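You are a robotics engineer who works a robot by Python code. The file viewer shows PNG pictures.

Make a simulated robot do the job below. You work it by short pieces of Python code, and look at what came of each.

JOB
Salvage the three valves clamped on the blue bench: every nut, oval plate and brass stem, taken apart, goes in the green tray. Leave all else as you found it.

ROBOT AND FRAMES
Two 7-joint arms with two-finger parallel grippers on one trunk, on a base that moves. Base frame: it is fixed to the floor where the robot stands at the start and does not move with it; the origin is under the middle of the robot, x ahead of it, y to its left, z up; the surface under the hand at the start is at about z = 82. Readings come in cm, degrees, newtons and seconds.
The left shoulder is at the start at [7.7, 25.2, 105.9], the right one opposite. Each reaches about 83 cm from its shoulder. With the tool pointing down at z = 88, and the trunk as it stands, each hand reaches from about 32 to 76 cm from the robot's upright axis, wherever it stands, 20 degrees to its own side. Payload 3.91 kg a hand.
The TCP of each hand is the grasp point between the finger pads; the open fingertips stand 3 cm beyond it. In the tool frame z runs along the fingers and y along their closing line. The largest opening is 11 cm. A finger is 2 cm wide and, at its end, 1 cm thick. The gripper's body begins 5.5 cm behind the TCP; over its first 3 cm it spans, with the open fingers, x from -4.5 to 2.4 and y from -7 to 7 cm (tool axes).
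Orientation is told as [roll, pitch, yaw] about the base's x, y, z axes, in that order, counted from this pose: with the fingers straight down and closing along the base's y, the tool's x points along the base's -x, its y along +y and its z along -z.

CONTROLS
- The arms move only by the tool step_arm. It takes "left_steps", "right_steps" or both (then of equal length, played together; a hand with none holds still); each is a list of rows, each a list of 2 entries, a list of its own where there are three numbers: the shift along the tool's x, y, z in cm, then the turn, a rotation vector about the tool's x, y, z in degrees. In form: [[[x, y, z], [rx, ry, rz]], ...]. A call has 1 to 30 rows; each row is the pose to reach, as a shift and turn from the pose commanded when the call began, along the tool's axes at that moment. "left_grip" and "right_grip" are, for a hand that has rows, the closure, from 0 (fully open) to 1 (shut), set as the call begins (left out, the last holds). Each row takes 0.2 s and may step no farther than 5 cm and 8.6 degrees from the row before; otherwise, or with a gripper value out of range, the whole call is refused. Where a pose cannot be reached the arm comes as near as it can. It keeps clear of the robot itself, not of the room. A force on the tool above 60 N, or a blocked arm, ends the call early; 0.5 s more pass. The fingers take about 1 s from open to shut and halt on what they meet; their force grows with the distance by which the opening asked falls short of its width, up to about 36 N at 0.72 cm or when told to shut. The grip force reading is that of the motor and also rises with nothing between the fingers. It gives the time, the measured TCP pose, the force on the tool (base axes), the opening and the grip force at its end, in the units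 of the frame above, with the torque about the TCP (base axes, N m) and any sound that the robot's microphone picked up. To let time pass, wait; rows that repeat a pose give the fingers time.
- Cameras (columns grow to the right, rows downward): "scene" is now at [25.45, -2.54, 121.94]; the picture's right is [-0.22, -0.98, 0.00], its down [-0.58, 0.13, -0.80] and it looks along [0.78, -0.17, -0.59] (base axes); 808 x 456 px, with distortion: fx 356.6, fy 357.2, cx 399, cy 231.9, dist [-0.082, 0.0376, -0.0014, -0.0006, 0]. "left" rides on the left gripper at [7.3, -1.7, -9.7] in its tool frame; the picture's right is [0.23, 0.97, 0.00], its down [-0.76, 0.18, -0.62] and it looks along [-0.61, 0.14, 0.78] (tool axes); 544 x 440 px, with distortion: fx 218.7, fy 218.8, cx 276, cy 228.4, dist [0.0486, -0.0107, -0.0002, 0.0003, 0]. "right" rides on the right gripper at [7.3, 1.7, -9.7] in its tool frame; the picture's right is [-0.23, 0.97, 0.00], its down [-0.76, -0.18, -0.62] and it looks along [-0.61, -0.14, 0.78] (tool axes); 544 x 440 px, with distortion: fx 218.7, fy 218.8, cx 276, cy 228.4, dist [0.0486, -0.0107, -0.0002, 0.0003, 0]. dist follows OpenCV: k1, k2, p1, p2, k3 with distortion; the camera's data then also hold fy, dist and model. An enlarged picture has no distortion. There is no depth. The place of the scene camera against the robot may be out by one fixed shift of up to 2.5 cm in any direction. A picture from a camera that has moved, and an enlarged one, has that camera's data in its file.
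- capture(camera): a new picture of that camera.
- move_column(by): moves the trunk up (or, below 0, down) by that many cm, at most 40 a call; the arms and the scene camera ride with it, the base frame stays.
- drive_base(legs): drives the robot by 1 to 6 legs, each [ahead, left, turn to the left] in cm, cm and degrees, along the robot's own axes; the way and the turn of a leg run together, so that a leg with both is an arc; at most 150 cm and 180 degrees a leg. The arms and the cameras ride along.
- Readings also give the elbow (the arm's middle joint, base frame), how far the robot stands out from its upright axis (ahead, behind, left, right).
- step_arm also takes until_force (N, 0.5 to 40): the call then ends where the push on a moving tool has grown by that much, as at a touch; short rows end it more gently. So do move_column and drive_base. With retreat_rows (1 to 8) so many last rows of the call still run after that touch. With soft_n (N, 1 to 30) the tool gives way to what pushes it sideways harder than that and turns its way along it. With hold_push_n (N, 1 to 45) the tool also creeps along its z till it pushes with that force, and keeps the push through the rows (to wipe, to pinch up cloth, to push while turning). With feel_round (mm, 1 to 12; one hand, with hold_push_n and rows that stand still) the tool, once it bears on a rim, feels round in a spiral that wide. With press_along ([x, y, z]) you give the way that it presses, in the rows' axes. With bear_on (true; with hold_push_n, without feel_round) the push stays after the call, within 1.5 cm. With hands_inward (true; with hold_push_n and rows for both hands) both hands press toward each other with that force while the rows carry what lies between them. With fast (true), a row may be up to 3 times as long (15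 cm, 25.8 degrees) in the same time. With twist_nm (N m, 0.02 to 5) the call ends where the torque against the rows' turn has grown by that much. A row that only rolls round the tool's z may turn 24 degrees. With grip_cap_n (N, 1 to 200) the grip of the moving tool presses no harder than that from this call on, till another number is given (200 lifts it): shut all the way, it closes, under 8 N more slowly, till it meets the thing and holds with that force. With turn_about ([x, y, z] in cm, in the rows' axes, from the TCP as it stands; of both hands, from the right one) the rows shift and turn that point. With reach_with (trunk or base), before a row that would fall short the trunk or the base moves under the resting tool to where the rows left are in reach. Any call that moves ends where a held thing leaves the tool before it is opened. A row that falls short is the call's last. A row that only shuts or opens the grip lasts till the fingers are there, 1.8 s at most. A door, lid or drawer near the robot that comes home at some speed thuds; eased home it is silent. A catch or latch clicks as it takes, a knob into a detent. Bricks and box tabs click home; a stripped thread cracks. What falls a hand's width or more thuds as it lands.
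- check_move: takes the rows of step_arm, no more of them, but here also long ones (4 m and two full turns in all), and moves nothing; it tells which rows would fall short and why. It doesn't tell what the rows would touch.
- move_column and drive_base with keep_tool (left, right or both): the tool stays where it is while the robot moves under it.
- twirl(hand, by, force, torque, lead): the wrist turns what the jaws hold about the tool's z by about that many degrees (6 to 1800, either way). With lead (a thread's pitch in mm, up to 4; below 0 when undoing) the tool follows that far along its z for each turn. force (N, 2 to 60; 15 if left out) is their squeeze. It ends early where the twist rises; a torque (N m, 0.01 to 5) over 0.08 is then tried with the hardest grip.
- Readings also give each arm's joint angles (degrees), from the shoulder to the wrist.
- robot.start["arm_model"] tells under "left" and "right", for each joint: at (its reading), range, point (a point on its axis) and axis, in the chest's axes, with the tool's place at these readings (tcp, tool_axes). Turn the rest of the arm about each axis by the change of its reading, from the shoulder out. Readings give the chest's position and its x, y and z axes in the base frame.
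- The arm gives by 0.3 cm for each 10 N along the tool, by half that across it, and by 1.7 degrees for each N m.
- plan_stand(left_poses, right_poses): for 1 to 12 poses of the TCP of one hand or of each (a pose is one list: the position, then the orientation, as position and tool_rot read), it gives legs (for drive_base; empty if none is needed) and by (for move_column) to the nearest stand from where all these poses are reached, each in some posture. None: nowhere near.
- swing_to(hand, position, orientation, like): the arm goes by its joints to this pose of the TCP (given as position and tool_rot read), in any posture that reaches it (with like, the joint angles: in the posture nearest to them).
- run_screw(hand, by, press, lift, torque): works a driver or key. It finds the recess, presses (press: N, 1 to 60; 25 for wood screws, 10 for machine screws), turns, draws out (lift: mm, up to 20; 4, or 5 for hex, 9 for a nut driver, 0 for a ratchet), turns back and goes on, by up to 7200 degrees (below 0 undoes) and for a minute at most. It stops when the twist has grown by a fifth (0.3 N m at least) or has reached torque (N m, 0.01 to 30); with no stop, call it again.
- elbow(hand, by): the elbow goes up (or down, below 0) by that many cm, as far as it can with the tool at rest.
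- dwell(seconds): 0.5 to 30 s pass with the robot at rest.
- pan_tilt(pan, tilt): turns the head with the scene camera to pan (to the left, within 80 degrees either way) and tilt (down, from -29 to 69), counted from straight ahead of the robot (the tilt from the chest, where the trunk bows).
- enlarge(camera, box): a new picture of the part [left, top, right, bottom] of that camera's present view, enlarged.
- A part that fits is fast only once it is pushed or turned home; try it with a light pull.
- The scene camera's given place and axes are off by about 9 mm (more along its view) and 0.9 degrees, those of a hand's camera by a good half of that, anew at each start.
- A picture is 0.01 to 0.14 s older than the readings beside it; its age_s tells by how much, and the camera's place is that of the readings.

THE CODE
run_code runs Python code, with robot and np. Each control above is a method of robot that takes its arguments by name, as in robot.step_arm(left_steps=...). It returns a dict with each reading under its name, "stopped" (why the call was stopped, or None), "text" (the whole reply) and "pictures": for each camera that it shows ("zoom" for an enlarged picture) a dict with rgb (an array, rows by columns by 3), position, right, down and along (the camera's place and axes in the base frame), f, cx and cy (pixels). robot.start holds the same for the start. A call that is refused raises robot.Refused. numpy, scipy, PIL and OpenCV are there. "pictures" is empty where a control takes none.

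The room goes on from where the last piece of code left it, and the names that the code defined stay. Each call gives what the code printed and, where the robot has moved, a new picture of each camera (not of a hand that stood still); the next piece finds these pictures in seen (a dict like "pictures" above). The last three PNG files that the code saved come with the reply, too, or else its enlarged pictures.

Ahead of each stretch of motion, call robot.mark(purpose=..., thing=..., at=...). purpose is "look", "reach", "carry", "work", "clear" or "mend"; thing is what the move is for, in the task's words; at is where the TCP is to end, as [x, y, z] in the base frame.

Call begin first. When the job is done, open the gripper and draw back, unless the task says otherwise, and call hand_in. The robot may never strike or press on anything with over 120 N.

Request:
begin()

```text
The code runs in /workdir/runs/start0.
time_s: 0.0
left_position: [36.28, 4.79, 110.52]
left_tool_rot: [-0.1, -0.1, 0.0]
left_contact_force: [-0.3, -0.1, 0.8]
left_wrist_torque: [0.0, 0.01, 0.01]
left_width: 11.0
left_grasp_force: 0.0
left_joint angles: [136.7, 16.3, -61.2, 108.5, -64.4, 115.2, -78.4]
left_elbow: [39.18, 31.99, 115.46]
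right_position: [45.68, -36.9, 107.88]
right_tool_rot: [0.0, 0.0, 0.1]
right_contact_force: [-0.4, -0.3, 0.6]
right_wrist_torque: [0.02, 0.01, -0.02]
right_width: 10.98
right_grasp_force: 0.2
right_joint angles: [10.3, 127.6, 35.7, 101.9, 125.3, -90.2, 30.8]
right_elbow: [17.95, -50.55, 125.36]
trunk travel left (down, up): [-32.1, 19.3]
robot x, y, heading: [-0.27, 0.21, -0.3]
stands out: [50.9, 31.2, 38.8, 58.6]
chest position: [6.12, 0.0, 106.92]
chest axes: [[0.8438, 0.0, -0.5366], [0.0, 1.0, 0.0], [0.5366, 0.0, 0.8438]]
head pan, tilt: [-12.5, 36.5]
at 0 s; pictures: scene, right, left
```

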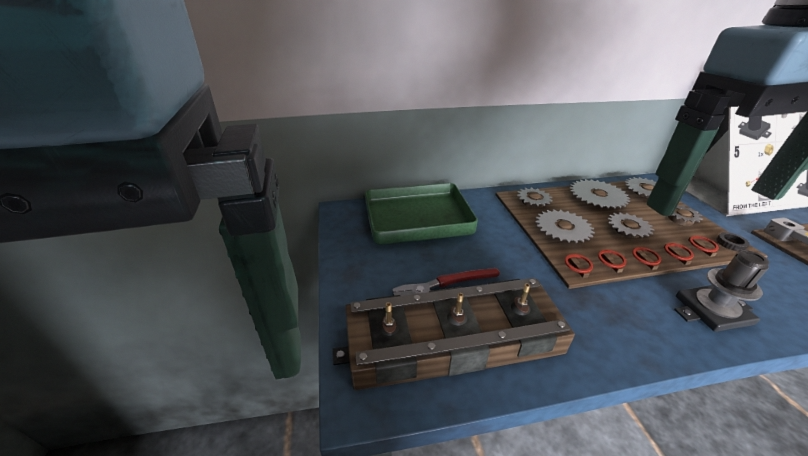

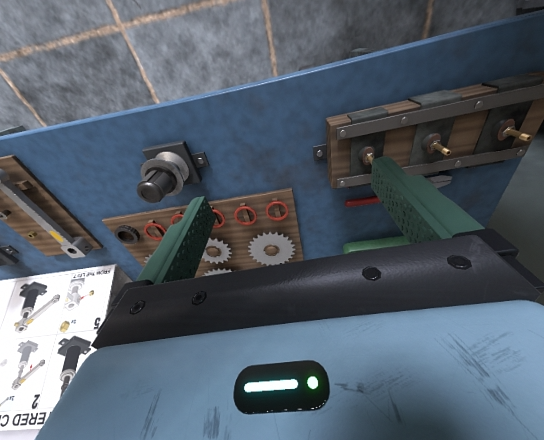

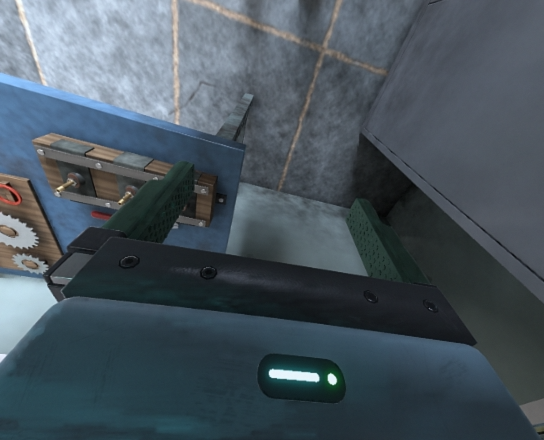

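```python
from PIL import Image
import cv2, json
print(robot.start.keys())
for k,v in robot.start['pictures'].items():
    print(k, {a:(b if a!='rgb' else b.shape) for a,b in v.items()})
print(robot.start['arm_model'])
def save(p,name):
    Image.fromarray(np.asarray(p['rgb']).astype(np.uint8)).save(name)
z1=robot.enlarge(camera='scene',box=[330,250,590,400])['pictures']['zoom']; save(z1,'a.png')
z2=robot.enlarge(camera='scene',box=[425,280,505,345])['pictures']['zoom']; save(z2,'b.png')
z3=robot.enlarge(camera='right',box=[400,90,544,190])['pictures']['zoom']; save(z3,'c.png')
print({a:(b if a!='rgb' else b.shape) for a,b in z1.items()})
```

```text
dict_keys(['stopped', 'text', 'time_s', 'left_position', 'left_tool_rot', 'left_contact_force', 'left_wrist_torque', 'left_width', 'left_grasp_force', 'left_joint angles', 'left_elbow', 'right_position', 'right_tool_rot', 'right_contact_force', 'right_wrist_torque', 'right_width', 'right_grasp_force', 'right_joint angles', 'right_elbow', 'trunk travel left (down, up)', 'robot x, y, heading', 'stands out', 'chest position', 'chest axes', 'head pan, tilt', 'pictures', 'arm_model'])
scene {'position': array([ 25.45,  -2.54, 121.94]), 'right': array([-0.2163, -0.9763,  0.    ]), 'down': array([-0.5809,  0.1287, -0.8038]), 'along': array([ 0.7847, -0.1739, -0.5949]), 'f': 356.6, 'cx': 399.0, 'cy': 231.9, 'fy': 357.2, 'dist': array([-0.082 ,  0.0376, -0.0014, -0.0006,  0.    ]), 'model': 'radial', 'age_s': 0.042, 'rgb': (456, 808, 3)}
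right {'position': array([ 38.68, -35.12, 117.71]), 'right': array([2.285e-01, 9.735e-01, 6.000e-04]), 'down': array([ 0.7611, -0.179 ,  0.6235]), 'along': array([ 0.6071, -0.1421, -0.7818]), 'f': 218.7, 'cx': 276.0, 'cy': 228.4, 'fy': 218.8, 'dist': array([ 0.0486, -0.0107, -0.0002,  0.0003,  0.    ]), 'model': 'radial', 'age_s': 0.024, 'rgb': (440, 544, 3)}
left {'position': array([ 28.76,   3.2 , 120.29]), 'right': array([-2.257e-01,  9.742e-01,  2.000e-04]), 'down': array([0.7614, 0.1764, 0.6238]), 'along': array([ 0.6078,  0.141 , -0.7816]), 'f': 218.7, 'cx': 276.0, 'cy': 228.4, 'fy': 218.8, 'dist': array([ 0.0486, -0.0107, -0.0002,  0.0003,  0.    ]), 'model': 'radial', 'age_s': 0.047, 'rgb': (440, 544, 3)}
{'left': {'at': [136.67, 16.3, -61.17, 108.51, -64.42, 115.16, -78.4], 'range': [[-66.0, 170.0], [-23.0, 147.0], [-147.0, 147.0], [2.0, 144.0], [-164.0, 164.0], [-115.0, 115.0], [-172.0, 172.0]], 'point': [[2.0, 18.2, 0.0], [2.0, 25.2, 0.0], [8.58, 28.0, 6.97], [23.37, 32.02, 24.77], [21.32, 23.3, 29.81], [13.34, 4.79, 35.28], [16.3, 4.78, 30.64]], 'axis': [[0.0, -1.0, 0.0], [-0.7275, 0.0, 0.6862], [-0.6586, -0.2807, -0.6982], [0.7302, -0.4628, -0.5026], [0.3817, 0.8865, -0.2617], [0.8264, -0.2005, 0.5262], [-0.537, 0.0006, 0.8436]], 'slides': [False, False, False, False, False, False, False], 'tcp': [23.55, 4.77, 19.25], 'tool_axes': [[-0.8436, -0.0006, -0.537], [-0.0002, 1.0, -0.0009], [0.537, -0.0006, -0.8436]]}, 'right': {'at': [10.33, 127.57, 35.71, 101.88, 125.3, -90.19, 30.76], 'range': [[-66.0, 170.0], [-23.0, 147.0], [-147.0, 147.0], [2.0, 144.0], [-164.0, 164.0], [-115.0, 115.0], [-172.0, 172.0]], 'point': [[2.0, -18.2, 0.0], [2.0, -25.2, 0.0], [0.91, -33.11, 5.99], [0.51, -50.51, 21.77], [7.74, -47.59, 28.46], [22.84, -36.9, 38.16], [25.8, -36.9, 33.52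]], 'axis': [[0.0, -1.0, 0.0], [-0.9838, 0.0, -0.1793], [-0.1093, -0.7926, 0.5999], [-0.6896, 0.4951, 0.5285], [0.723, 0.5115, 0.4643], [0.4315, -0.8593, 0.2747], [0.537, 0.0, -0.8436]], 'slides': [False, False, False, False, False, False, False], 'tcp': [33.05, -36.9, 22.14], 'tool_axes': [[-0.8436, 0.0, -0.537], [0.0, 1.0, 0.0], [0.537, 0.0, -0.8436]]}}
{'position': array([ 25.45,  -2.54, 121.94]), 'right': array([-0.2163, -0.9763,  0.    ]), 'down': array([-0.5809,  0.1287, -0.8038]), 'along': array([ 0.7847, -0.1739, -0.5949]), 'f': 1039.4, 'cx': 217.6, 'cy': -53.0, 'age_s': 0.042, 'rgb': (455, 808, 3)}
at 0 s; pictures: a.png, b.png, c.png
```

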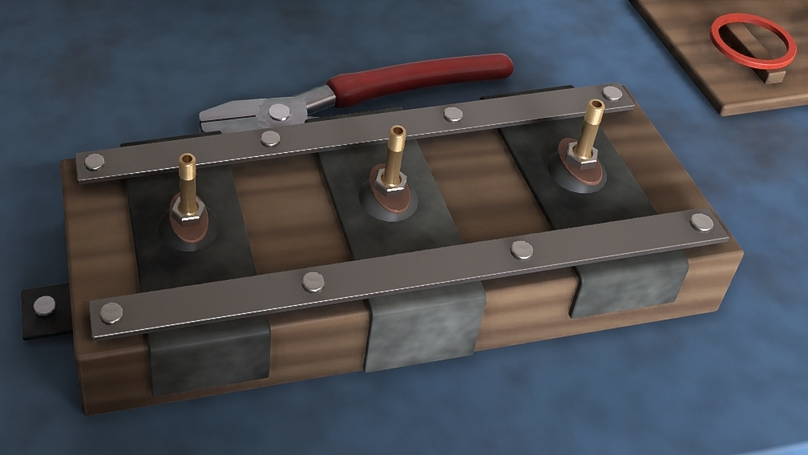

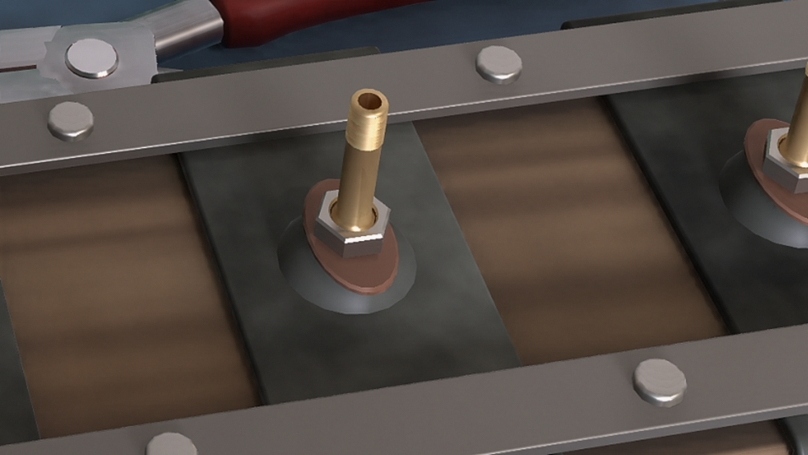

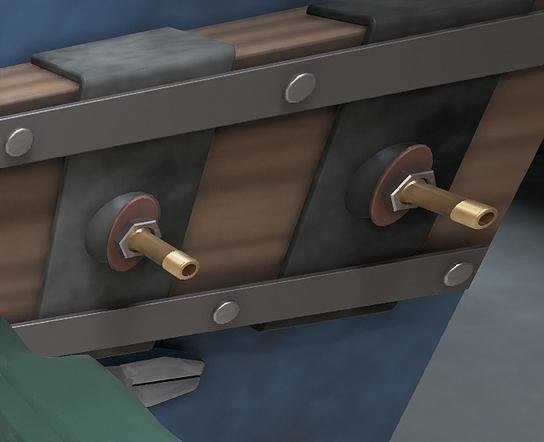

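```python
Z={}
def zoom(cam,box,name):
    z=robot.enlarge(camera=cam,box=box)['pictures']['zoom']; Z[name]=z; save(z,name+'.png'); return z
zoom('scene',[355,290,425,345],'s1')
zoom('scene',[490,275,560,325],'s3')
zoom('scene',[350,170,520,305],'stray')
Z['s2']=z2;Z['sall']=z1;Z['r12']=z3
```

```text
at 0 s; pictures: s1.png, s3.png, stray.png
```

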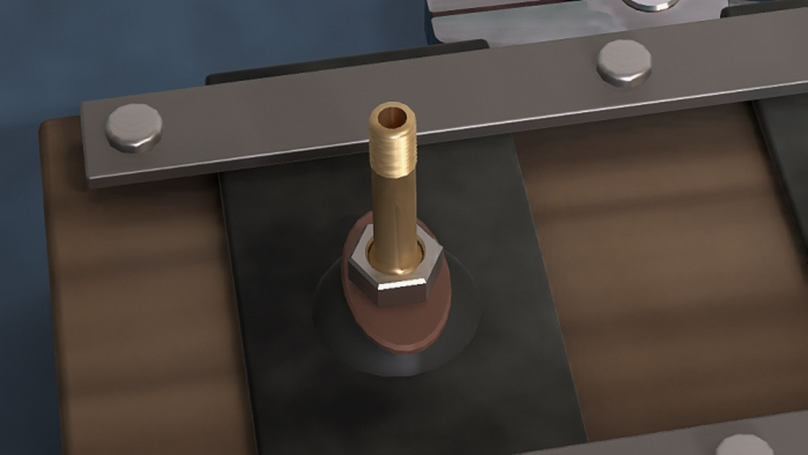

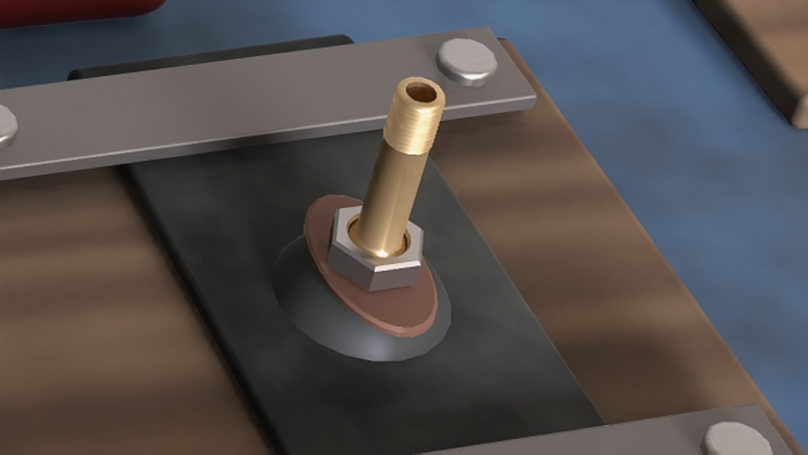

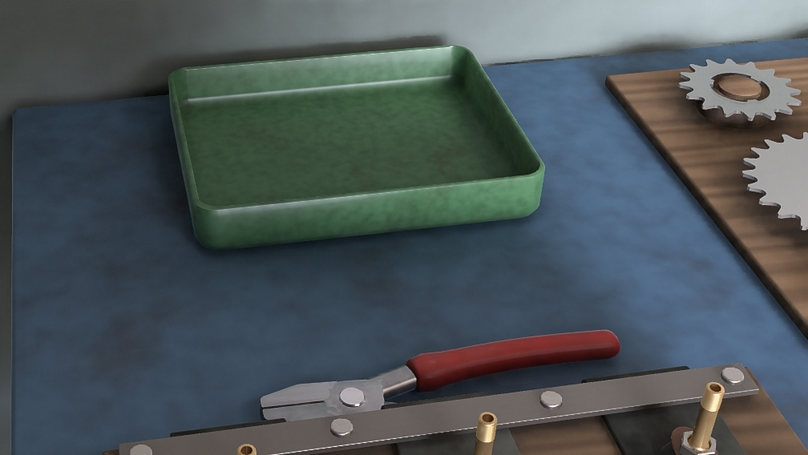

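```python
zoom('right',[340,110,460,200],'r23')
zoom('left',[30,130,160,230],'l23')
zoom('scene',[700,90,808,230],'sheet')
```

```text
at 0 s; pictures: r23.png, l23.png, sheet.png
```

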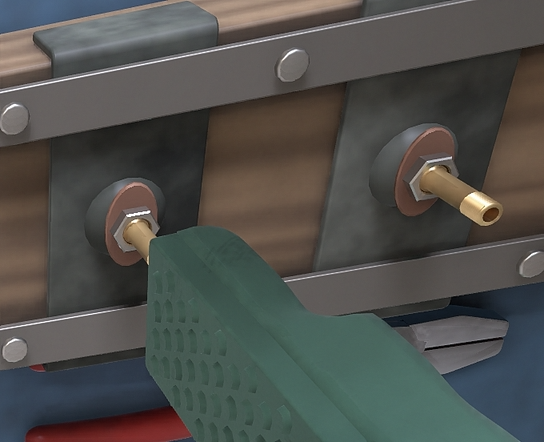

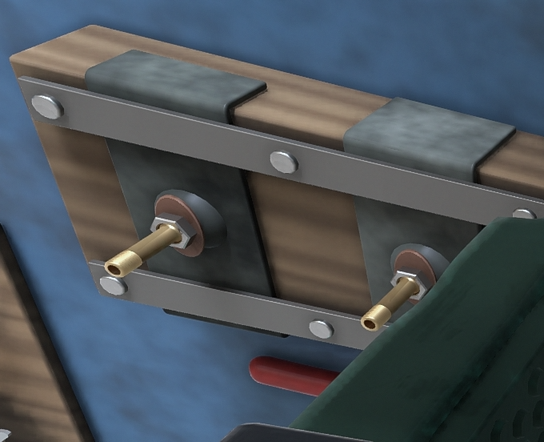

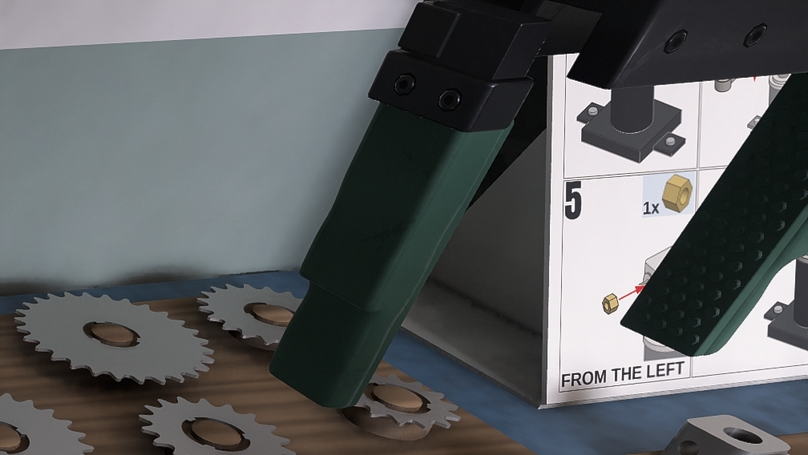

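```python
def ray(p,u,v):
    if 'dist' in p and p.get('dist') is not None:
        K=np.array([[p['f'],0,p['cx']],[0,p.get('fy',p['f']),p['cy']],[0,0,1]])
        x,y=cv2.undistortPoints(np.array([[[u,v]]],float),K,np.array(p['dist']))[0,0]
    else:
        x=(u-p['cx'])/p['f']; y=(v-p['cy'])/p['f']
    d=np.array(p['along'])+x*np.array(p['right'])+y*np.array(p['down'])
    return np.array(p['position'],float), d/np.linalg.norm(d)
def tri(obs):
    A=np.zeros((3,3));b=np.zeros(3);R=[]
    for p,u,v in obs:
        o,d=ray(Z[p] if isinstance(p,str) else p,u,v);M=np.eye(3)-np.outer(d,d);A+=M;b+=M@o;R.append((o,M))
    x=np.linalg.solve(A,b)
    return x.round(2),[round(float(np.linalg.norm(M@(x-o))),2) for o,M in R]
def onz(p,u,v,z):
    o,d=ray(Z[p] if isinstance(p,str) else p,u,v);return (o+d*(z-o[2])/d[2]).round(2)
def proj(p,X):
    p=Z[p] if isinstance(p,str) else p
    d=np.array(X,float)-p['position'];x=d@p['right']/(d@p['along']);y=d@p['down']/(d@p['along'])
    if p.get('dist') is not None:
        k1,k2,p1,p2,k3=p['dist'];r2=x*x+y*y;s=1+k1*r2+k2*r2*r2+k3*r2**3
        x,y=x*s+2*p1*x*y+p2*(r2+2*x*x),y*s+p1*(r2+2*y*y)+2*p2*x*y
    return np.array([p['cx']+p['f']*x,p['cy']+p.get('fy',p['f'])*y])
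print('top1',tri([('s1',392,117),('r12',486,218)]))
print('top2',tri([('s2',370,101),('r12',188,268),('r23',490,213),('l23',370,324)]))
print('top2 hands',tri([('r23',490,213),('l23',370,324)]))
print('top3',tri([('s3',421,92),('l23',114,269)]))
print('nut1',tri([('s1',396,254),('r12',412,190)]))
print('nut2',tri([('s2',354,215),('r23',434,178),('l23',408,286)]))
print('nut2 h',tri([('r23',434,178),('l23',408,286)]))
print('nut3',tri([('s3',380,236),('r23',137,231),('l23',170,233)]))
print('nut3 h',tri([('r23',137,231),('l23',170,233)]))
print('rivet',tri([('sall',521,248),('r23',293,66),('l23',283,162)]))
print('rivet',tri([('sall',702,220),('r23',13,119),('l23',46,107)]))
print('rivet',tri([('sall',612,92),('r23',14,350),('l23',112,285)]))
print('rivet',tri([('sall',453,113),('r23',533,264),('l23',320,329)]))
```

```text
top1 (array([54.06, -7.62, 89.6 ]), [0.06, 0.06])
top2 (array([ 53.29, -16.61,  90.  ]), [0.19, 0.06, 0.07, 0.27])
top2 hands (array([ 53.17, -16.71,  90.06]), [0.15, 0.15])
top3 (array([ 52.84, -25.22,  89.96]), [0.16, 0.16])
nut1 (array([54.02, -7.6 , 86.64]), [0.02, 0.02])
nut2 (array([ 53.22, -16.59,  87.21]), [0.21, 0.13, 0.24])
nut2 h (array([ 53.14, -16.71,  87.34]), [0.14, 0.14])
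nut3 (array([ 52.79, -25.1 ,  87.28]), [0.07, 0.16, 0.16])
nut3 h (array([ 52.82, -25.07,  87.23]), [0.15, 0.15])
rivet (array([ 49.26, -20.69,  86.47]), [0.09, 0.19, 0.15])
rivet (array([ 48.87, -28.47,  86.56]), [0.21, 0.21, 0.15])
rivet (array([ 56.4 , -28.74,  86.59]), [0.12, 0.13, 0.22])
rivet (array([ 52.52, -17.49,  92.32]), [0.77, 1.16, 0.65])
at 0 s; pictures: none, as the robot has not moved
```

```python
for n in Z: print(n,Z[n]['f'])
S=robot.start['pictures']
print('bench corner', tri([(S['scene'],320,448),(S['left'],245,146)]))
print('bracket', tri([(S['scene'],340,353),(S['left'],220,200)]))
for z in (82,84.5):
    print(z,[onz('stray',u,v,z) for u,v in [(170,69),(462,43),(547,172),(198,212)]])
print([onz('stray',u,v,82) for u,v in [(200,250),(538,214),(187,100),(455,78)]])
print('edge',[onz(S['scene'],u,v,82) for u,v in [(320,448),(600,393),(806,350),(320,203),(650,176)]])
print('pliers',[onz('stray',u,v,83) for u,v in [(262,408),(352,397),(420,372),(618,344)]])
print('nut1',[onz('s1',u,v,87.1) for u,v in [(349,259),(377,288),(427,281),(443,248),(418,226),(368,229)]])
print('plate1',[onz('s1',u,v,86.6) for u,v in [(406,348),(343,268),(451,290)]])
print('nut2',[onz('s2',u,v,87.1) for u,v in [(317,220),(344,241),(382,236),(391,208),(328,193)]])
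print('plate2',[onz('s2',u,v,86.6) for u,v in [(376,290),(322,180)]])
print('nut3',[onz('s3',u,v,87.1) for u,v in [(332,244),(372,269),(420,263),(423,230),(338,210)]])
print('plate3',[onz('s3',u,v,86.6) for u,v in [(420,332),(322,197)]])
```

```text
s1 2904.5
s3 3133.7
stray 1189.3
s2 2433.4
sall 1039.4
r12 879.8
r23 1026.4
l23 971.4
sheet 1108.4
bench corner (array([39.63,  1.31, 89.07]), [0.06, 0.06])
bracket (array([48.54, -1.34, 89.88]), [0.18, 0.18])
82 [array([ 95.07, -10.32,  82.  ]), array([ 94.26, -30.64,  82.  ]), array([ 78.25, -30.26,  82.  ]), array([78.8 , -9.56, 82.  ])]
84.5 [array([90.71, -9.83, 84.5 ]), array([ 89.95, -28.88,  84.5 ]), array([ 74.94, -28.52,  84.5 ]), array([75.46, -9.12, 84.5 ])]
[array([75.38, -9.11, 82.  ]), array([ 74.49, -28.15,  82.  ]), array([ 90.88, -10.82,  82.  ]), array([ 89.8 , -28.58,  82.  ])]
edge [array([42.61,  2.17, 82.  ]), array([ 41.31, -30.69,  82.  ]), array([ 40.36, -61.55,  82.  ]), array([ 9.18e+01, -7.00e-02,  8.20e+01]), array([ 87.31, -80.38,  82.  ])]
pliers [array([62.29, -9.81, 83.  ]), array([ 62.08, -13.93,  83.  ]), array([ 62.95, -17.44,  83.  ]), array([ 62.72, -27.24,  83.  ])]
nut1 [array([53.73, -6.82, 87.1 ]), array([53.11, -7.13, 87.1 ]), array([53.08, -7.89, 87.1 ]), array([53.63, -8.25, 87.1 ]), array([54.12, -7.96, 87.1 ]), array([54.23, -7.21, 87.1 ])]
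plate1 [array([52.33, -7.41, 86.6 ]), array([53.99, -6.77, 86.6 ]), array([53.23, -8.28, 86.6 ])]
nut2 [array([ 53.32, -15.7 ,  87.1 ]), array([ 52.74, -16.02,  87.1 ]), array([ 52.7 , -16.74,  87.1 ]), array([ 53.3 , -17.14,  87.1 ]), array([ 53.89, -16.12,  87.1 ])]
plate2 [array([ 51.93, -16.39,  86.6 ]), array([ 54.63, -16.31,  86.6 ])]
nut3 [array([ 52.94, -24.53,  87.1 ]), array([ 52.37, -24.87,  87.1 ]), array([ 52.33, -25.61,  87.1 ]), array([ 52.9 , -25.98,  87.1 ]), array([ 53.54, -24.94,  87.1 ])]
plate3 [array([ 51.51, -25.28,  86.6 ]), array([ 54.24, -25.15,  86.6 ])]
at 0 s; pictures: none, as the robot has not moved
```

```python
print([onz(S['left'],u,v,0) for u,v in [(360,135),(430,3),(240,182),(350,210),(250,97)]])
for z in (0,40,80,100): print(z,onz(S['left'],543,275,z),onz(S['left'],360,130,z))
poses=[[54,-7.7,89.7,0,0,27],[53.3,-16.6,89.7,0,0,27],[52.8,-25.2,89.7,0,0,27],[54,-7.7,96,0,0,87],[80,-14,86,0,0,0],[80,-24,86,0,0,0],[84,-19,88,0,0,0],[80,-14,95,0,0,0]]
r=robot.plan_stand(right_poses=poses);print(r['text'])
from scipy.spatial.transform import Rotation as Rot
R0=np.diag([-1.,1,-1])
def Rm(rpy): return Rot.from_euler('xyz',rpy,degrees=True).as_matrix()@R0
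def rel(p0,r0,p1,r1):
    A=Rm(r0);B=Rm(r1)
    return [list(map(float,A.T@(np.array(p1,float)-np.array(p0,float)))),list(map(float,Rot.from_matrix(A.T@B).as_rotvec(degrees=True)))]
p0=robot.start['right_position'];r0=robot.start['right_tool_rot']
for P in poses:
    print(P,robot.check_move(right_steps=[rel(p0,r0,P[:3],P[3:])])['text'])
zoom('left',[300,0,544,330],'lcab')
```

```text
[array([52.06, 53.38,  0.  ]), array([ 3.58, 56.84,  0.  ]), array([92.49, -4.19,  0.  ]), array([96.32, 68.7 ,  0.  ]), array([48.04, -4.88,  0.  ])]
0 [120.65 244.33   0.  ] [49.84 52.24  0.  ]
40 [ 90.09 164.15  40.  ] [42.83 35.93 40.  ]
80 [59.54 83.96 80.  ] [35.82 19.63 80.  ]
100 [ 44.26  43.87 100.  ] [ 32.32  11.47 100.  ]
legs: [[15.0, 0.0, 0.0], [0.0, 0.0, 15.0]]
by: -10.0
[54, -7.7, 89.7, 0, 0, 27] right hand would fall short: row 1 (row 1: joint 2 at its end (1 is at the shoulder); short by 7.9 cm and 6.0 degrees; another posture of the arm reaches the last pose; with reach_with the robot looks for a place from which the rows are in reach)
[53.3, -16.6, 89.7, 0, 0, 27] every row is in reach
[52.8, -25.2, 89.7, 0, 0, 27] every row is in reach
[54, -7.7, 96, 0, 0, 87] right hand would fall short: row 1 (row 1: joint 2 at its end (1 is at the shoulder); short by 8.1 cm and 21.0 degrees; another posture of the arm reaches the last pose; with reach_with the robot looks for a place from which the rows are in reach)
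[80, -14, 86, 0, 0, 0] right hand would fall short: row 1 (row 1: joint 2 at its end (1 is at the shoulder); short by 23.2 cm and 0.0 degrees; no clear posture reaches the last pose from here; it does with the base 20.0 cm ahead and 0.0 to the left; with reach_with the robot looks for a place from which the rows are in reach)
[80, -24, 86, 0, 0, 0] right hand would fall short: row 1 (row 1: joint 2 at its end (1 is at the shoulder); short by 18.4 cm and 0.0 degrees; no clear posture reaches the last pose from here; it does with the base 20.0 cm ahead and 0.0 to the left; with reach_with the robot looks for a place from which the rows are in reach)
[84, -19, 88, 0, 0, 0] right hand would fall short: row 1 (row 1: joint 2 at its end (1 is at the shoulder); short by 24.3 cm and 0.0 degrees; no clear posture reaches the last pose from here; it does with the base 20.0 cm ahead and 0.0 to the left; with reach_with the robot looks for a place from which the rows are in reach)
[80, -14, 95, 0, 0, 0] right hand would fall short: row 1 (row 1: joint 2 at its end (1 is at the shoulder); short by 22.5 cm and 0.0 degrees; no clear posture reaches the last pose from here; it does with the base 20.0 cm ahead and 0.0 to the left; with reach_with the robot looks for a place from which the rows are in reach)
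at 0 s; pictures: scene, lcab.png
```

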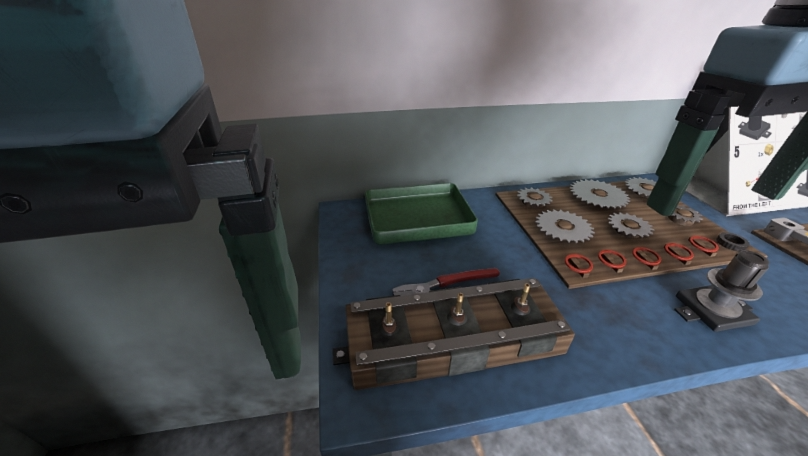

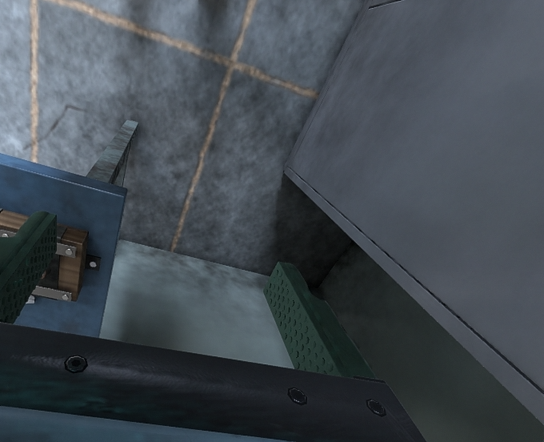

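```python
from scipy.optimize import least_squares
AM=robot.start['arm_model']
def fk(side,q):
    m=AM[side];R=np.eye(3);t=np.zeros(3);pts=[]
    for i in range(7):
        a=np.array(m['axis'][i]);a=a/np.linalg.norm(a);p=np.array(m['point'][i])
        pts.append(R@p+t)
        Ri=Rot.from_rotvec(a*np.radians(q[i]-m['at'][i])).as_matrix()
        t=R@(p-Ri@p)+t;R=R@Ri
    return R@np.array(m['tcp'])+t, R@np.array(m['tool_axes']).T, np.array(pts)
CP=np.array(robot.start['chest position']);CA=np.array(robot.start['chest axes']).T
p,R,pts=fk('right',robot.start['right_joint angles']);print(CA@p+CP,(CA@R).round(2),CA@pts[3]+CP)
def ik(side,P,rpy,cp,ca,q0,elz=None):
    lo,hi=np.array(AM[side]['range']).T;mid=(lo+hi)/2;half=(hi-lo)/2
    def f(q):
        p,R,pts=fk(side,q)
        e=np.r_[ca@p+cp-P, Rot.from_matrix(Rm(rpy).T@ca@R).as_rotvec(degrees=True)*.5, 0.3*((q-mid)/half)**3]
        return e
    s=least_squares(f,np.clip(q0,lo+.1,hi-.1),bounds=(lo,hi))
    p,R,pts=fk(side,s.x)
    return s.x.round(0),round(float(np.linalg.norm(s.fun[:6])),2),(ca@pts[3]+cp).round(0)
for st in [(10,0,15),(11,5,10),(13,6,0)]:
    Rz=Rot.from_euler('z',st[2],degrees=True).as_matrix();cp=Rz@CP+[st[0],st[1],0];ca=Rz@CA
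    print(st,'shoulder',(ca@[2,-25.2,0]+cp).round(1))
    for q0 in (robot.start['right_joint angles'],[110,50,-60,110,60,-90,0]):
        for P in [[54,-7.7,89.7,0,0,27],[52.8,-25.2,89.7,0,0,27],[54,-7.7,97,0,0,27],[80,-14,86,0,-15,0],[80,-24,86,0,-15,0],[80,-19,86,0,0,0]]:
            print('  ',P,*ik('right',np.array(P[:3]),P[3:],cp,ca,np.array(q0,float)))
```

```text
[ 45.88070465 -36.89079813 107.84184428] [[-1.  0. -0.]
 [ 0.  1. -0.]
 [ 0. -0. -1.]] [ 18.2473078  -50.49890196 125.02224272]
(10, 0, 15) shoulder [ 24.1 -22.3 105.8]
   [54, -7.7, 89.7, 0, 0, 27] [-29. 135.  63. 128. 102. -74.  64.] 0.0 [ 52. -37. 117.]
   [52.8, -25.2, 89.7, 0, 0, 27] [ 19. 111.  11. 137. 102. -73.  38.] 0.01 [ 38. -51. 117.]
   [54, -7.7, 97, 0, 0, 27] [-20. 134.  67. 125. 114. -80.  60.] 0.0 [ 50. -38. 120.]
   [80, -14, 86, 0, -15, 0] [-41. 138.  60.  84.  92. -65.  56.] 0.0 [ 54. -35. 112.]
   [80, -24, 86, 0, -15, 0] [-33. 128.  50.  86.  96. -61.  45.] 0.0 [ 51. -41. 113.]
   [80, -19, 86, 0, 0, 0] [-42. 138.  60.  69. 108. -76.  38.] 0.01 [ 54. -35. 111.]
   [54, -7.7, 89.7, 0, 0, 27] [129.  49. -91. 128.  95. -90.  67.] 0.0 [ 53. -39. 108.]
   [52.8, -25.2, 89.7, 0, 0, 27] [109.  84. -69. 137.  94. -96.  41.] 0.01 [ 39. -52. 105.]
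   [54, -7.7, 97, 0, 0, 27] [137.  48. -87. 125. 106. -96.  66.] 0.0 [ 53. -38. 112.]
   [80, -14, 86, 0, -15, 0] [117.  46. -84.  84.  74. -82.  54.] 0.0 [ 54. -37. 104.]
   [80, -24, 86, 0, -15, 0] [114.  57. -80.  86.  75. -81.  43.] 0.0 [ 50. -43. 103.]
   [80, -19, 86, 0, 0, 0] [121.  45. -89.  69.  89. -89.  40.] 0.0 [ 54. -36. 105.]
(11, 5, 10) shoulder [ 23.1 -18.5 105.8]
   [54, -7.7, 89.7, 0, 0, 27] [-27. 133.  61. 129. 102. -73.  58.] 0.0 [ 49. -37. 117.]
   [52.8, -25.2, 89.7, 0, 0, 27] [ 20. 111.   8. 134. 102. -73.  29.] 0.0 [ 34. -48. 117.]
   [54, -7.7, 97, 0, 0, 27] [-19. 132.  65. 126. 114. -80.  54.] 0.0 [ 47. -37. 120.]
   [80, -14, 86, 0, -15, 0] [-42. 139.  62.  82.  93. -64.  50.] 0.0 [ 52. -33. 112.]
   [80, -24, 86, 0, -15, 0] [-36. 130.  53.  82.  98. -60.  38.] 0.0 [ 49. -38. 113.]
   [80, -19, 86, 0, 0, 0] [-44. 141.  62.  66. 108. -77.  32.] 0.01 [ 53. -33. 111.]
   [54, -7.7, 89.7, 0, 0, 27] [128.  51. -91. 129.  95. -91.  61.] 0.0 [ 50. -38. 108.]
   [52.8, -25.2, 89.7, 0, 0, 27] [107.  85. -68. 134.  94. -96.  32.] 0.0 [ 35. -50. 105.]
   [54, -7.7, 97, 0, 0, 27] [137.  51. -86. 126. 106. -96.  60.] 0.0 [ 50. -38. 112.]
   [80, -14, 86, 0, -15, 0] [117.  44. -84.  82.  75. -82.  48.] 0.0 [ 52. -35. 104.]
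   [80, -24, 86, 0, -15, 0] [114.  55. -79.  82.  76. -81.  37.] 0.0 [ 49. -40. 103.]
   [80, -19, 86, 0, 0, 0] [121.  42. -89.  66.  89. -89.  34.] 0.0 [ 53. -34. 105.]
(13, 6, 0) shoulder [ 20.8 -19.2 105.8]
   [54, -7.7, 89.7, 0, 0, 27] [-35. 143.  70. 124. 102. -75.  56.] 0.01 [ 47. -37. 116.]
   [52.8, -25.2, 89.7, 0, 0, 27] [ -8. 117.  39. 130. 102. -73.  29.] 0.0 [ 34. -48. 117.]
   [54, -7.7, 97, 0, 0, 27] [-26. 143.  74. 122. 113. -81.  52.] 0.01 [ 45. -37. 120.]
   [80, -14, 86, 0, -15, 0] [-59. 147.  90.  79.  78. -77.  47.] 1.23 [ 50. -35. 105.]
   [80, -24, 86, 0, -15, 0] [-44. 142.  64.  75.  96. -64.  36.] 0.01 [ 48. -38. 111.]
   [80, -19, 86, 0, 0, 0] [-58. 147.  90.  67.  89. -87.  34.] 2.28 [ 50. -35. 105.]
   [54, -7.7, 89.7, 0, 0, 27] [130.  39. -93. 124.  96. -89.  58.] 0.0 [ 48. -38. 109.]
   [52.8, -25.2, 89.7, 0, 0, 27] [122.  71. -84. 130.  94. -95.  32.] 0.0 [ 34. -50. 106.]
   [54, -7.7, 97, 0, 0, 27] [137.  39. -88. 122. 106. -94.  56.] 0.0 [ 48. -38. 113.]
   [80, -14, 86, 0, -15, 0] [118.  30. -85.  75.  75. -81.  45.] 0.0 [ 51. -33. 104.]
   [80, -24, 86, 0, -15, 0] [116.  41. -82.  75.  76. -80.  34.] 0.0 [ 48. -39. 103.]
   [80, -19, 86, 0, 0, 0] [122.  27. -90.  57.  89. -89.  30.] 0.0 [ 52. -32. 105.]
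at 0 s; pictures: none, as the robot has not moved
```

```python
robot.mark(purpose='reach',thing='nut of the right valve',at=[63.7,-26.8,107.9])
r=robot.drive_base(legs=[[9.6,-4.3,15]]);print(r['text'])
robot.mark(purpose='look',thing='valves and green tray',at=list(map(float,r['right_position'])))
r=robot.pan_tilt(pan=-48,tilt=47);print(r['text'])
last=r
```

```text
time_s: 1.6
left_position: [43.9, 10.81, 110.59]
left_tool_rot: [-0.1, 0.0, 14.8]
left_contact_force: [0.1, -0.1, -0.7]
left_wrist_torque: [0.04, -0.03, -0.02]
left_width: 11.0
left_grasp_force: 0.0
left_joint angles: [136.7, 16.3, -61.2, 108.5, -64.4, 115.2, -78.4]
left_elbow: [39.81, 37.86, 115.54]
right_position: [63.77, -26.96, 107.76]
right_tool_rot: [0.0, 0.0, 14.8]
right_contact_force: [0.1, 0.7, 0.3]
right_wrist_torque: [0.01, 0.05, 0.02]
right_width: 10.98
right_grasp_force: 0.0
right_joint angles: [10.3, 127.6, 35.7, 101.9, 125.3, -90.2, 30.8]
right_elbow: [40.48, -47.13, 125.02]
trunk travel left (down, up): [-32.1, 19.3]
robot x, y, heading: [9.91, -3.26, 14.8]
stands out: [51.0, 31.2, 38.8, 58.6]
chest position: [15.89, -1.66, 106.81]
chest axes: [[0.8157, 0.2148, -0.5372], [-0.2546, 0.967, 0.0001], [0.5195, 0.1367, 0.8435]]
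head pan, tilt: [-12.5, 36.5]
time_s: 2.8
left_position: [43.85, 10.79, 110.61]
left_tool_rot: [-0.1, 0.0, 14.8]
left_contact_force: [0.0, 0.0, 0.9]
left_wrist_torque: [0.0, -0.03, 0.0]
left_width: 11.0
left_grasp_force: 0.0
left_joint angles: [136.7, 16.3, -61.2, 108.5, -64.4, 115.2, -78.4]
left_elbow: [39.81, 37.86, 115.54]
right_position: [63.74, -26.96, 107.8]
right_tool_rot: [0.0, 0.0, 14.8]
right_contact_force: [0.4, 0.3, 0.0]
right_wrist_torque: [-0.01, 0.02, -0.04]
right_width: 10.98
right_grasp_force: 0.0
right_joint angles: [10.3, 127.6, 35.7, 101.9, 125.3, -90.2, 30.8]
right_elbow: [40.48, -47.13, 125.02]
trunk travel left (down, up): [-32.1, 19.3]
robot x, y, heading: [9.94, -3.27, 14.8]
stands out: [50.9, 31.2, 38.8, 58.6]
chest position: [15.85, -1.68, 106.82]
chest axes: [[0.816, 0.2151, -0.5366], [-0.2549, 0.967, 0.0], [0.5189, 0.1368, 0.8438]]
head pan, tilt: [-24.3, 39.9]
cut short: leg 1
at 3 s; pictures: scene, right, left
```

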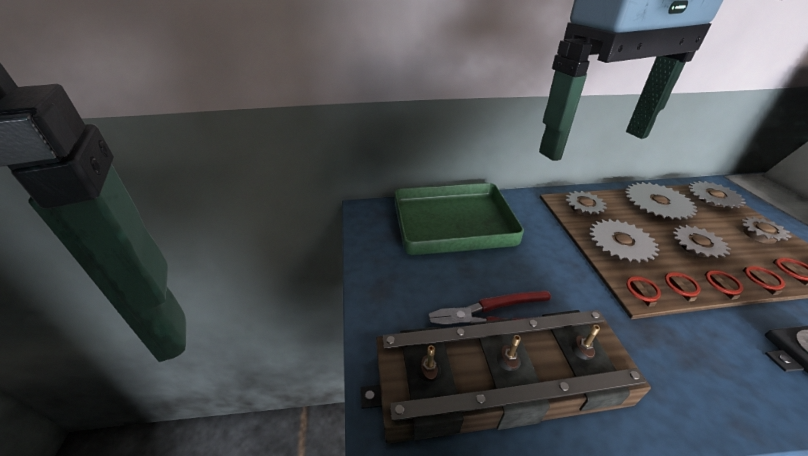

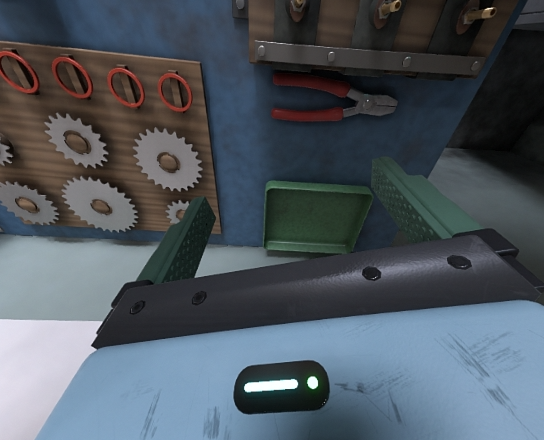

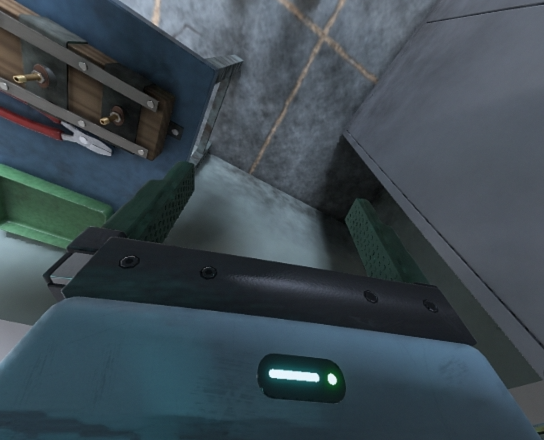

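```python
print(r['stopped'], r.keys())
S2=dict(seen)
zoom('scene',[410,310,620,400],'t_all')
zoom('right',[280,0,510,140],'t_r')
zoom('left',[0,45,150,165],'t_l')
```

```text
None dict_keys(['stopped', 'text', 'time_s', 'left_position', 'left_tool_rot', 'left_contact_force', 'left_wrist_torque', 'left_width', 'left_grasp_force', 'left_joint angles', 'left_elbow', 'right_position', 'right_tool_rot', 'right_contact_force', 'right_wrist_torque', 'right_width', 'right_grasp_force', 'right_joint angles', 'right_elbow', 'trunk travel left (down, up)', 'robot x, y, heading', 'stands out', 'chest position', 'chest axes', 'head pan, tilt', 'cut short', 'pictures'])
at 3 s; pictures: t_all.png, t_r.png, t_l.png
```

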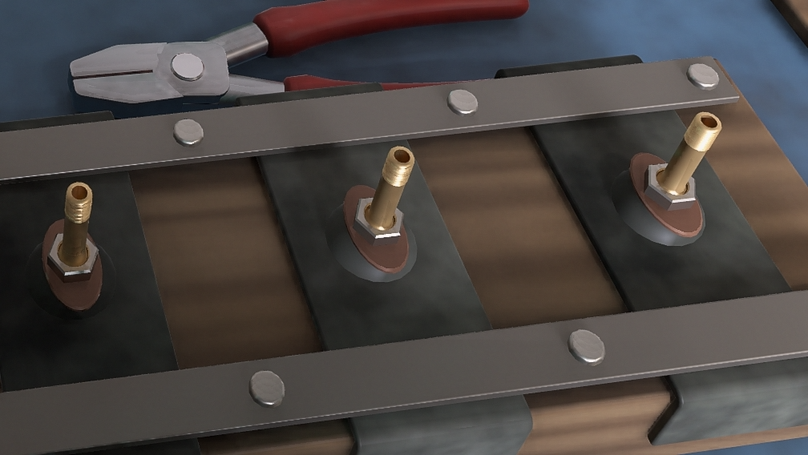

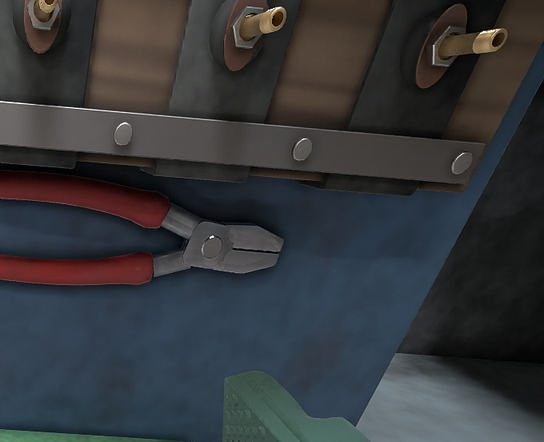

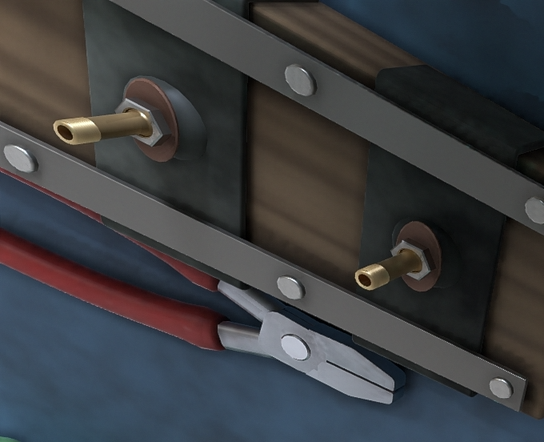

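```python
print('top1',tri([('t_all',79,191),('t_r',498,38),('t_l',364,280)]))
print('top2',tri([('t_all',401,156),('t_r',277,18),('t_l',64,132)]))
print('nut1',tri([('t_all',74,253),('t_l',410,260),('t_r',447,46)]))
print('nut2',tri([('t_all',380,217),('t_l',138,123),('t_r',248,27)]))
print('pivot',tri([('t_all',187,65),('t_l',294,347),('t_r',212,247)]))
from scipy.spatial.transform import Slerp
from scipy.ndimage import gaussian_filter1d
def pose(r=None):
    r=r or last
    return np.array(r['right_position'],float),np.array(r['right_tool_rot'],float)
def path_rows(wps,step=3.5,astep=7.,ease=True,rnd=0.0):
    p0,r0=pose()
    Ps=[p0]+[np.array(w[:3],float) for w in wps];Rs=Rot.from_matrix([Rm(r0)]+[Rm(w[3:]) for w in wps])
    L=[0]
    for i in range(1,len(Ps)):
        L.append(L[-1]+max(np.linalg.norm(Ps[i]-Ps[i-1])/step,np.degrees((Rs[i-1].inv()*Rs[i]).magnitude())/astep,1e-3))
    L=np.array(L);T=L[-1]
    if ease:
        n=int(np.ceil(T))+2;w=np.ones(n);w[0]=.45;w[-1]=.3
        if n>3:w[-2]=.75
    else:
        n=max(1,int(np.ceil(T)));w=np.ones(n)
    s=np.minimum(np.cumsum(w)/w.sum()*T,T)
    sl=Slerp(L,Rs);A=Rm(r0);rows=[]
    Ps=np.array(Ps)
    for si in s:
        h=min(rnd,si,T-si)
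        P=np.mean([[np.interp(si+d,L,Ps[:,k]) for k in range(3)] for d in np.linspace(-h,h,7)],0)
        rows.append([list(map(float,A.T@(P-p0))),list(map(float,Rot.from_matrix(A.T@sl(si).as_matrix()).as_rotvec(degrees=True)))])
    return rows
def show(r):
    print({k.replace('right_',''):(np.array(r[k]).tolist() if k in r else None) for k in ['time_s','right_position','right_tool_rot','right_contact_force','right_wrist_torque','right_width','right_grasp_force','right_joint angles']},'STOP:',r['stopped'],{k:r[k] for k in r if k not in robot.start and k!='pictures'})
def G(w): return float(np.clip(1-w/11.,0,1))
def go(wps,width=None,step=3.5,astep=7.,ease=True,rnd=0.,hold=0,check=True,**kw):
    global last
    rows=path_rows(wps,step,astep,ease,rnd);rows+= [rows[-1]]*hold
    if check:
        t=robot.check_move(right_steps=rows)['text']
        if 'every row is in reach' not in t: raise Exception(t)
    if width is not None: kw['right_grip']=G(width)
    last=robot.step_arm(right_steps=rows,**kw);show(last);return last
robot.mark(purpose='reach',thing='nut of the right valve',at=[52.85,-25.15,94.5])
go([[52.85,-25.15,98,0,0,27.5],[52.85,-25.15,94.5,0,0,27.5]],width=2.6,rnd=1)
```

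```text
top1 (array([53.52, -8.12, 90.01]), [0.38, 0.15, 0.29])
top2 (array([ 53.18, -16.72,  89.99]), [0.09, 0.01, 0.09])
nut1 (array([53.5 , -8.14, 87.11]), [0.41, 0.34, 0.12])
nut2 (array([ 53.16, -16.73,  87.13]), [0.17, 0.17, 0.01])
pivot (array([ 61.79, -14.37,  83.16]), [0.29, 0.21, 0.11])
{'time_s': 4.8, 'position': [52.76, -25.18, 94.51], 'tool_rot': [-0.3, 0.1, 27.5], 'contact_force': [0.2, -0.2, 0.1], 'wrist_torque': [0.02, -0.01, -0.05], 'width': 2.66, 'grasp_force': 0.0, 'joint angles': [12.4, 114.7, 27.5, 135.6, 110.1, -77.5, 40.7]} STOP: None {"right joints allow a turn about the tool's z of": [150.0, -210.0]}
at 5 s; pictures: scene, right
```

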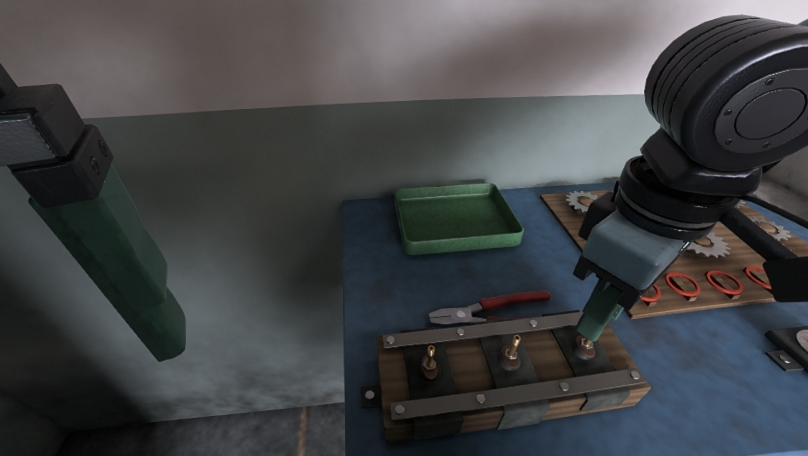

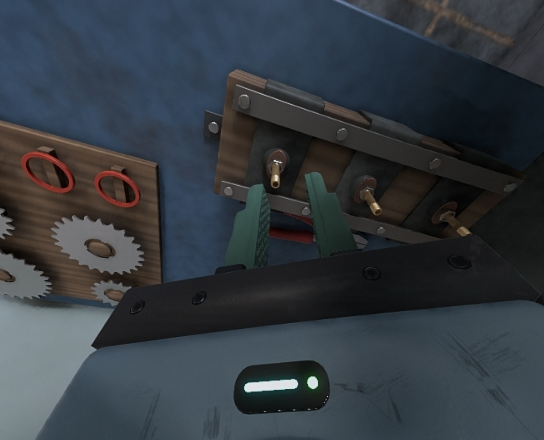

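```python
from PIL import ImageDraw
def tool2base(v,r=None):
    p,o=pose(r);return p+Rm(o)@np.array(v,float)
def overlay(name,pts,out=None,sc=2):
    im=Image.fromarray(Z[name]['rgb'].astype(np.uint8));im=im.resize((im.width*sc,im.height*sc),Image.LANCZOS);d=ImageDraw.Draw(im)
    for X in pts:
        u,v=(proj(name,X)+.5)*sc;d.ellipse([u-2,v-2,u+2,v+2],fill='red')
    im.save((out or name)+'.png')
def tips(r=None):
    w=(r or last)['right_width']/2
    return [tool2base([a,b*w,3],r) for a in (-1,1) for b in (-1,1)]
RA=last
zoom('right',[235,135,345,225],'a_r');overlay('a_r',tips()+[[52.85,-25.15,90],[52.85,-25.15,87.2]])
zoom('right',[330,140,490,260],'a_r2');overlay('a_r2',[[53.2,-16.7,90],[53.55,-8.15,90]])
zoom('scene',[545,295,650,370],'a_s');overlay('a_s',tips()+[[52.85,-25.15,90],[52.85,-25.15,87.2]],sc=1)
print([proj('a_r',X)*2 for X in tips()])
```

```text
[array([238.69001589, 735.36168123]), array([609.32263162, 662.90961407]), array([155.3363468 , 486.55101832]), array([556.51588713, 401.02723776])]
at 5 s; pictures: a_r.png, a_r2.png, a_s.png
```

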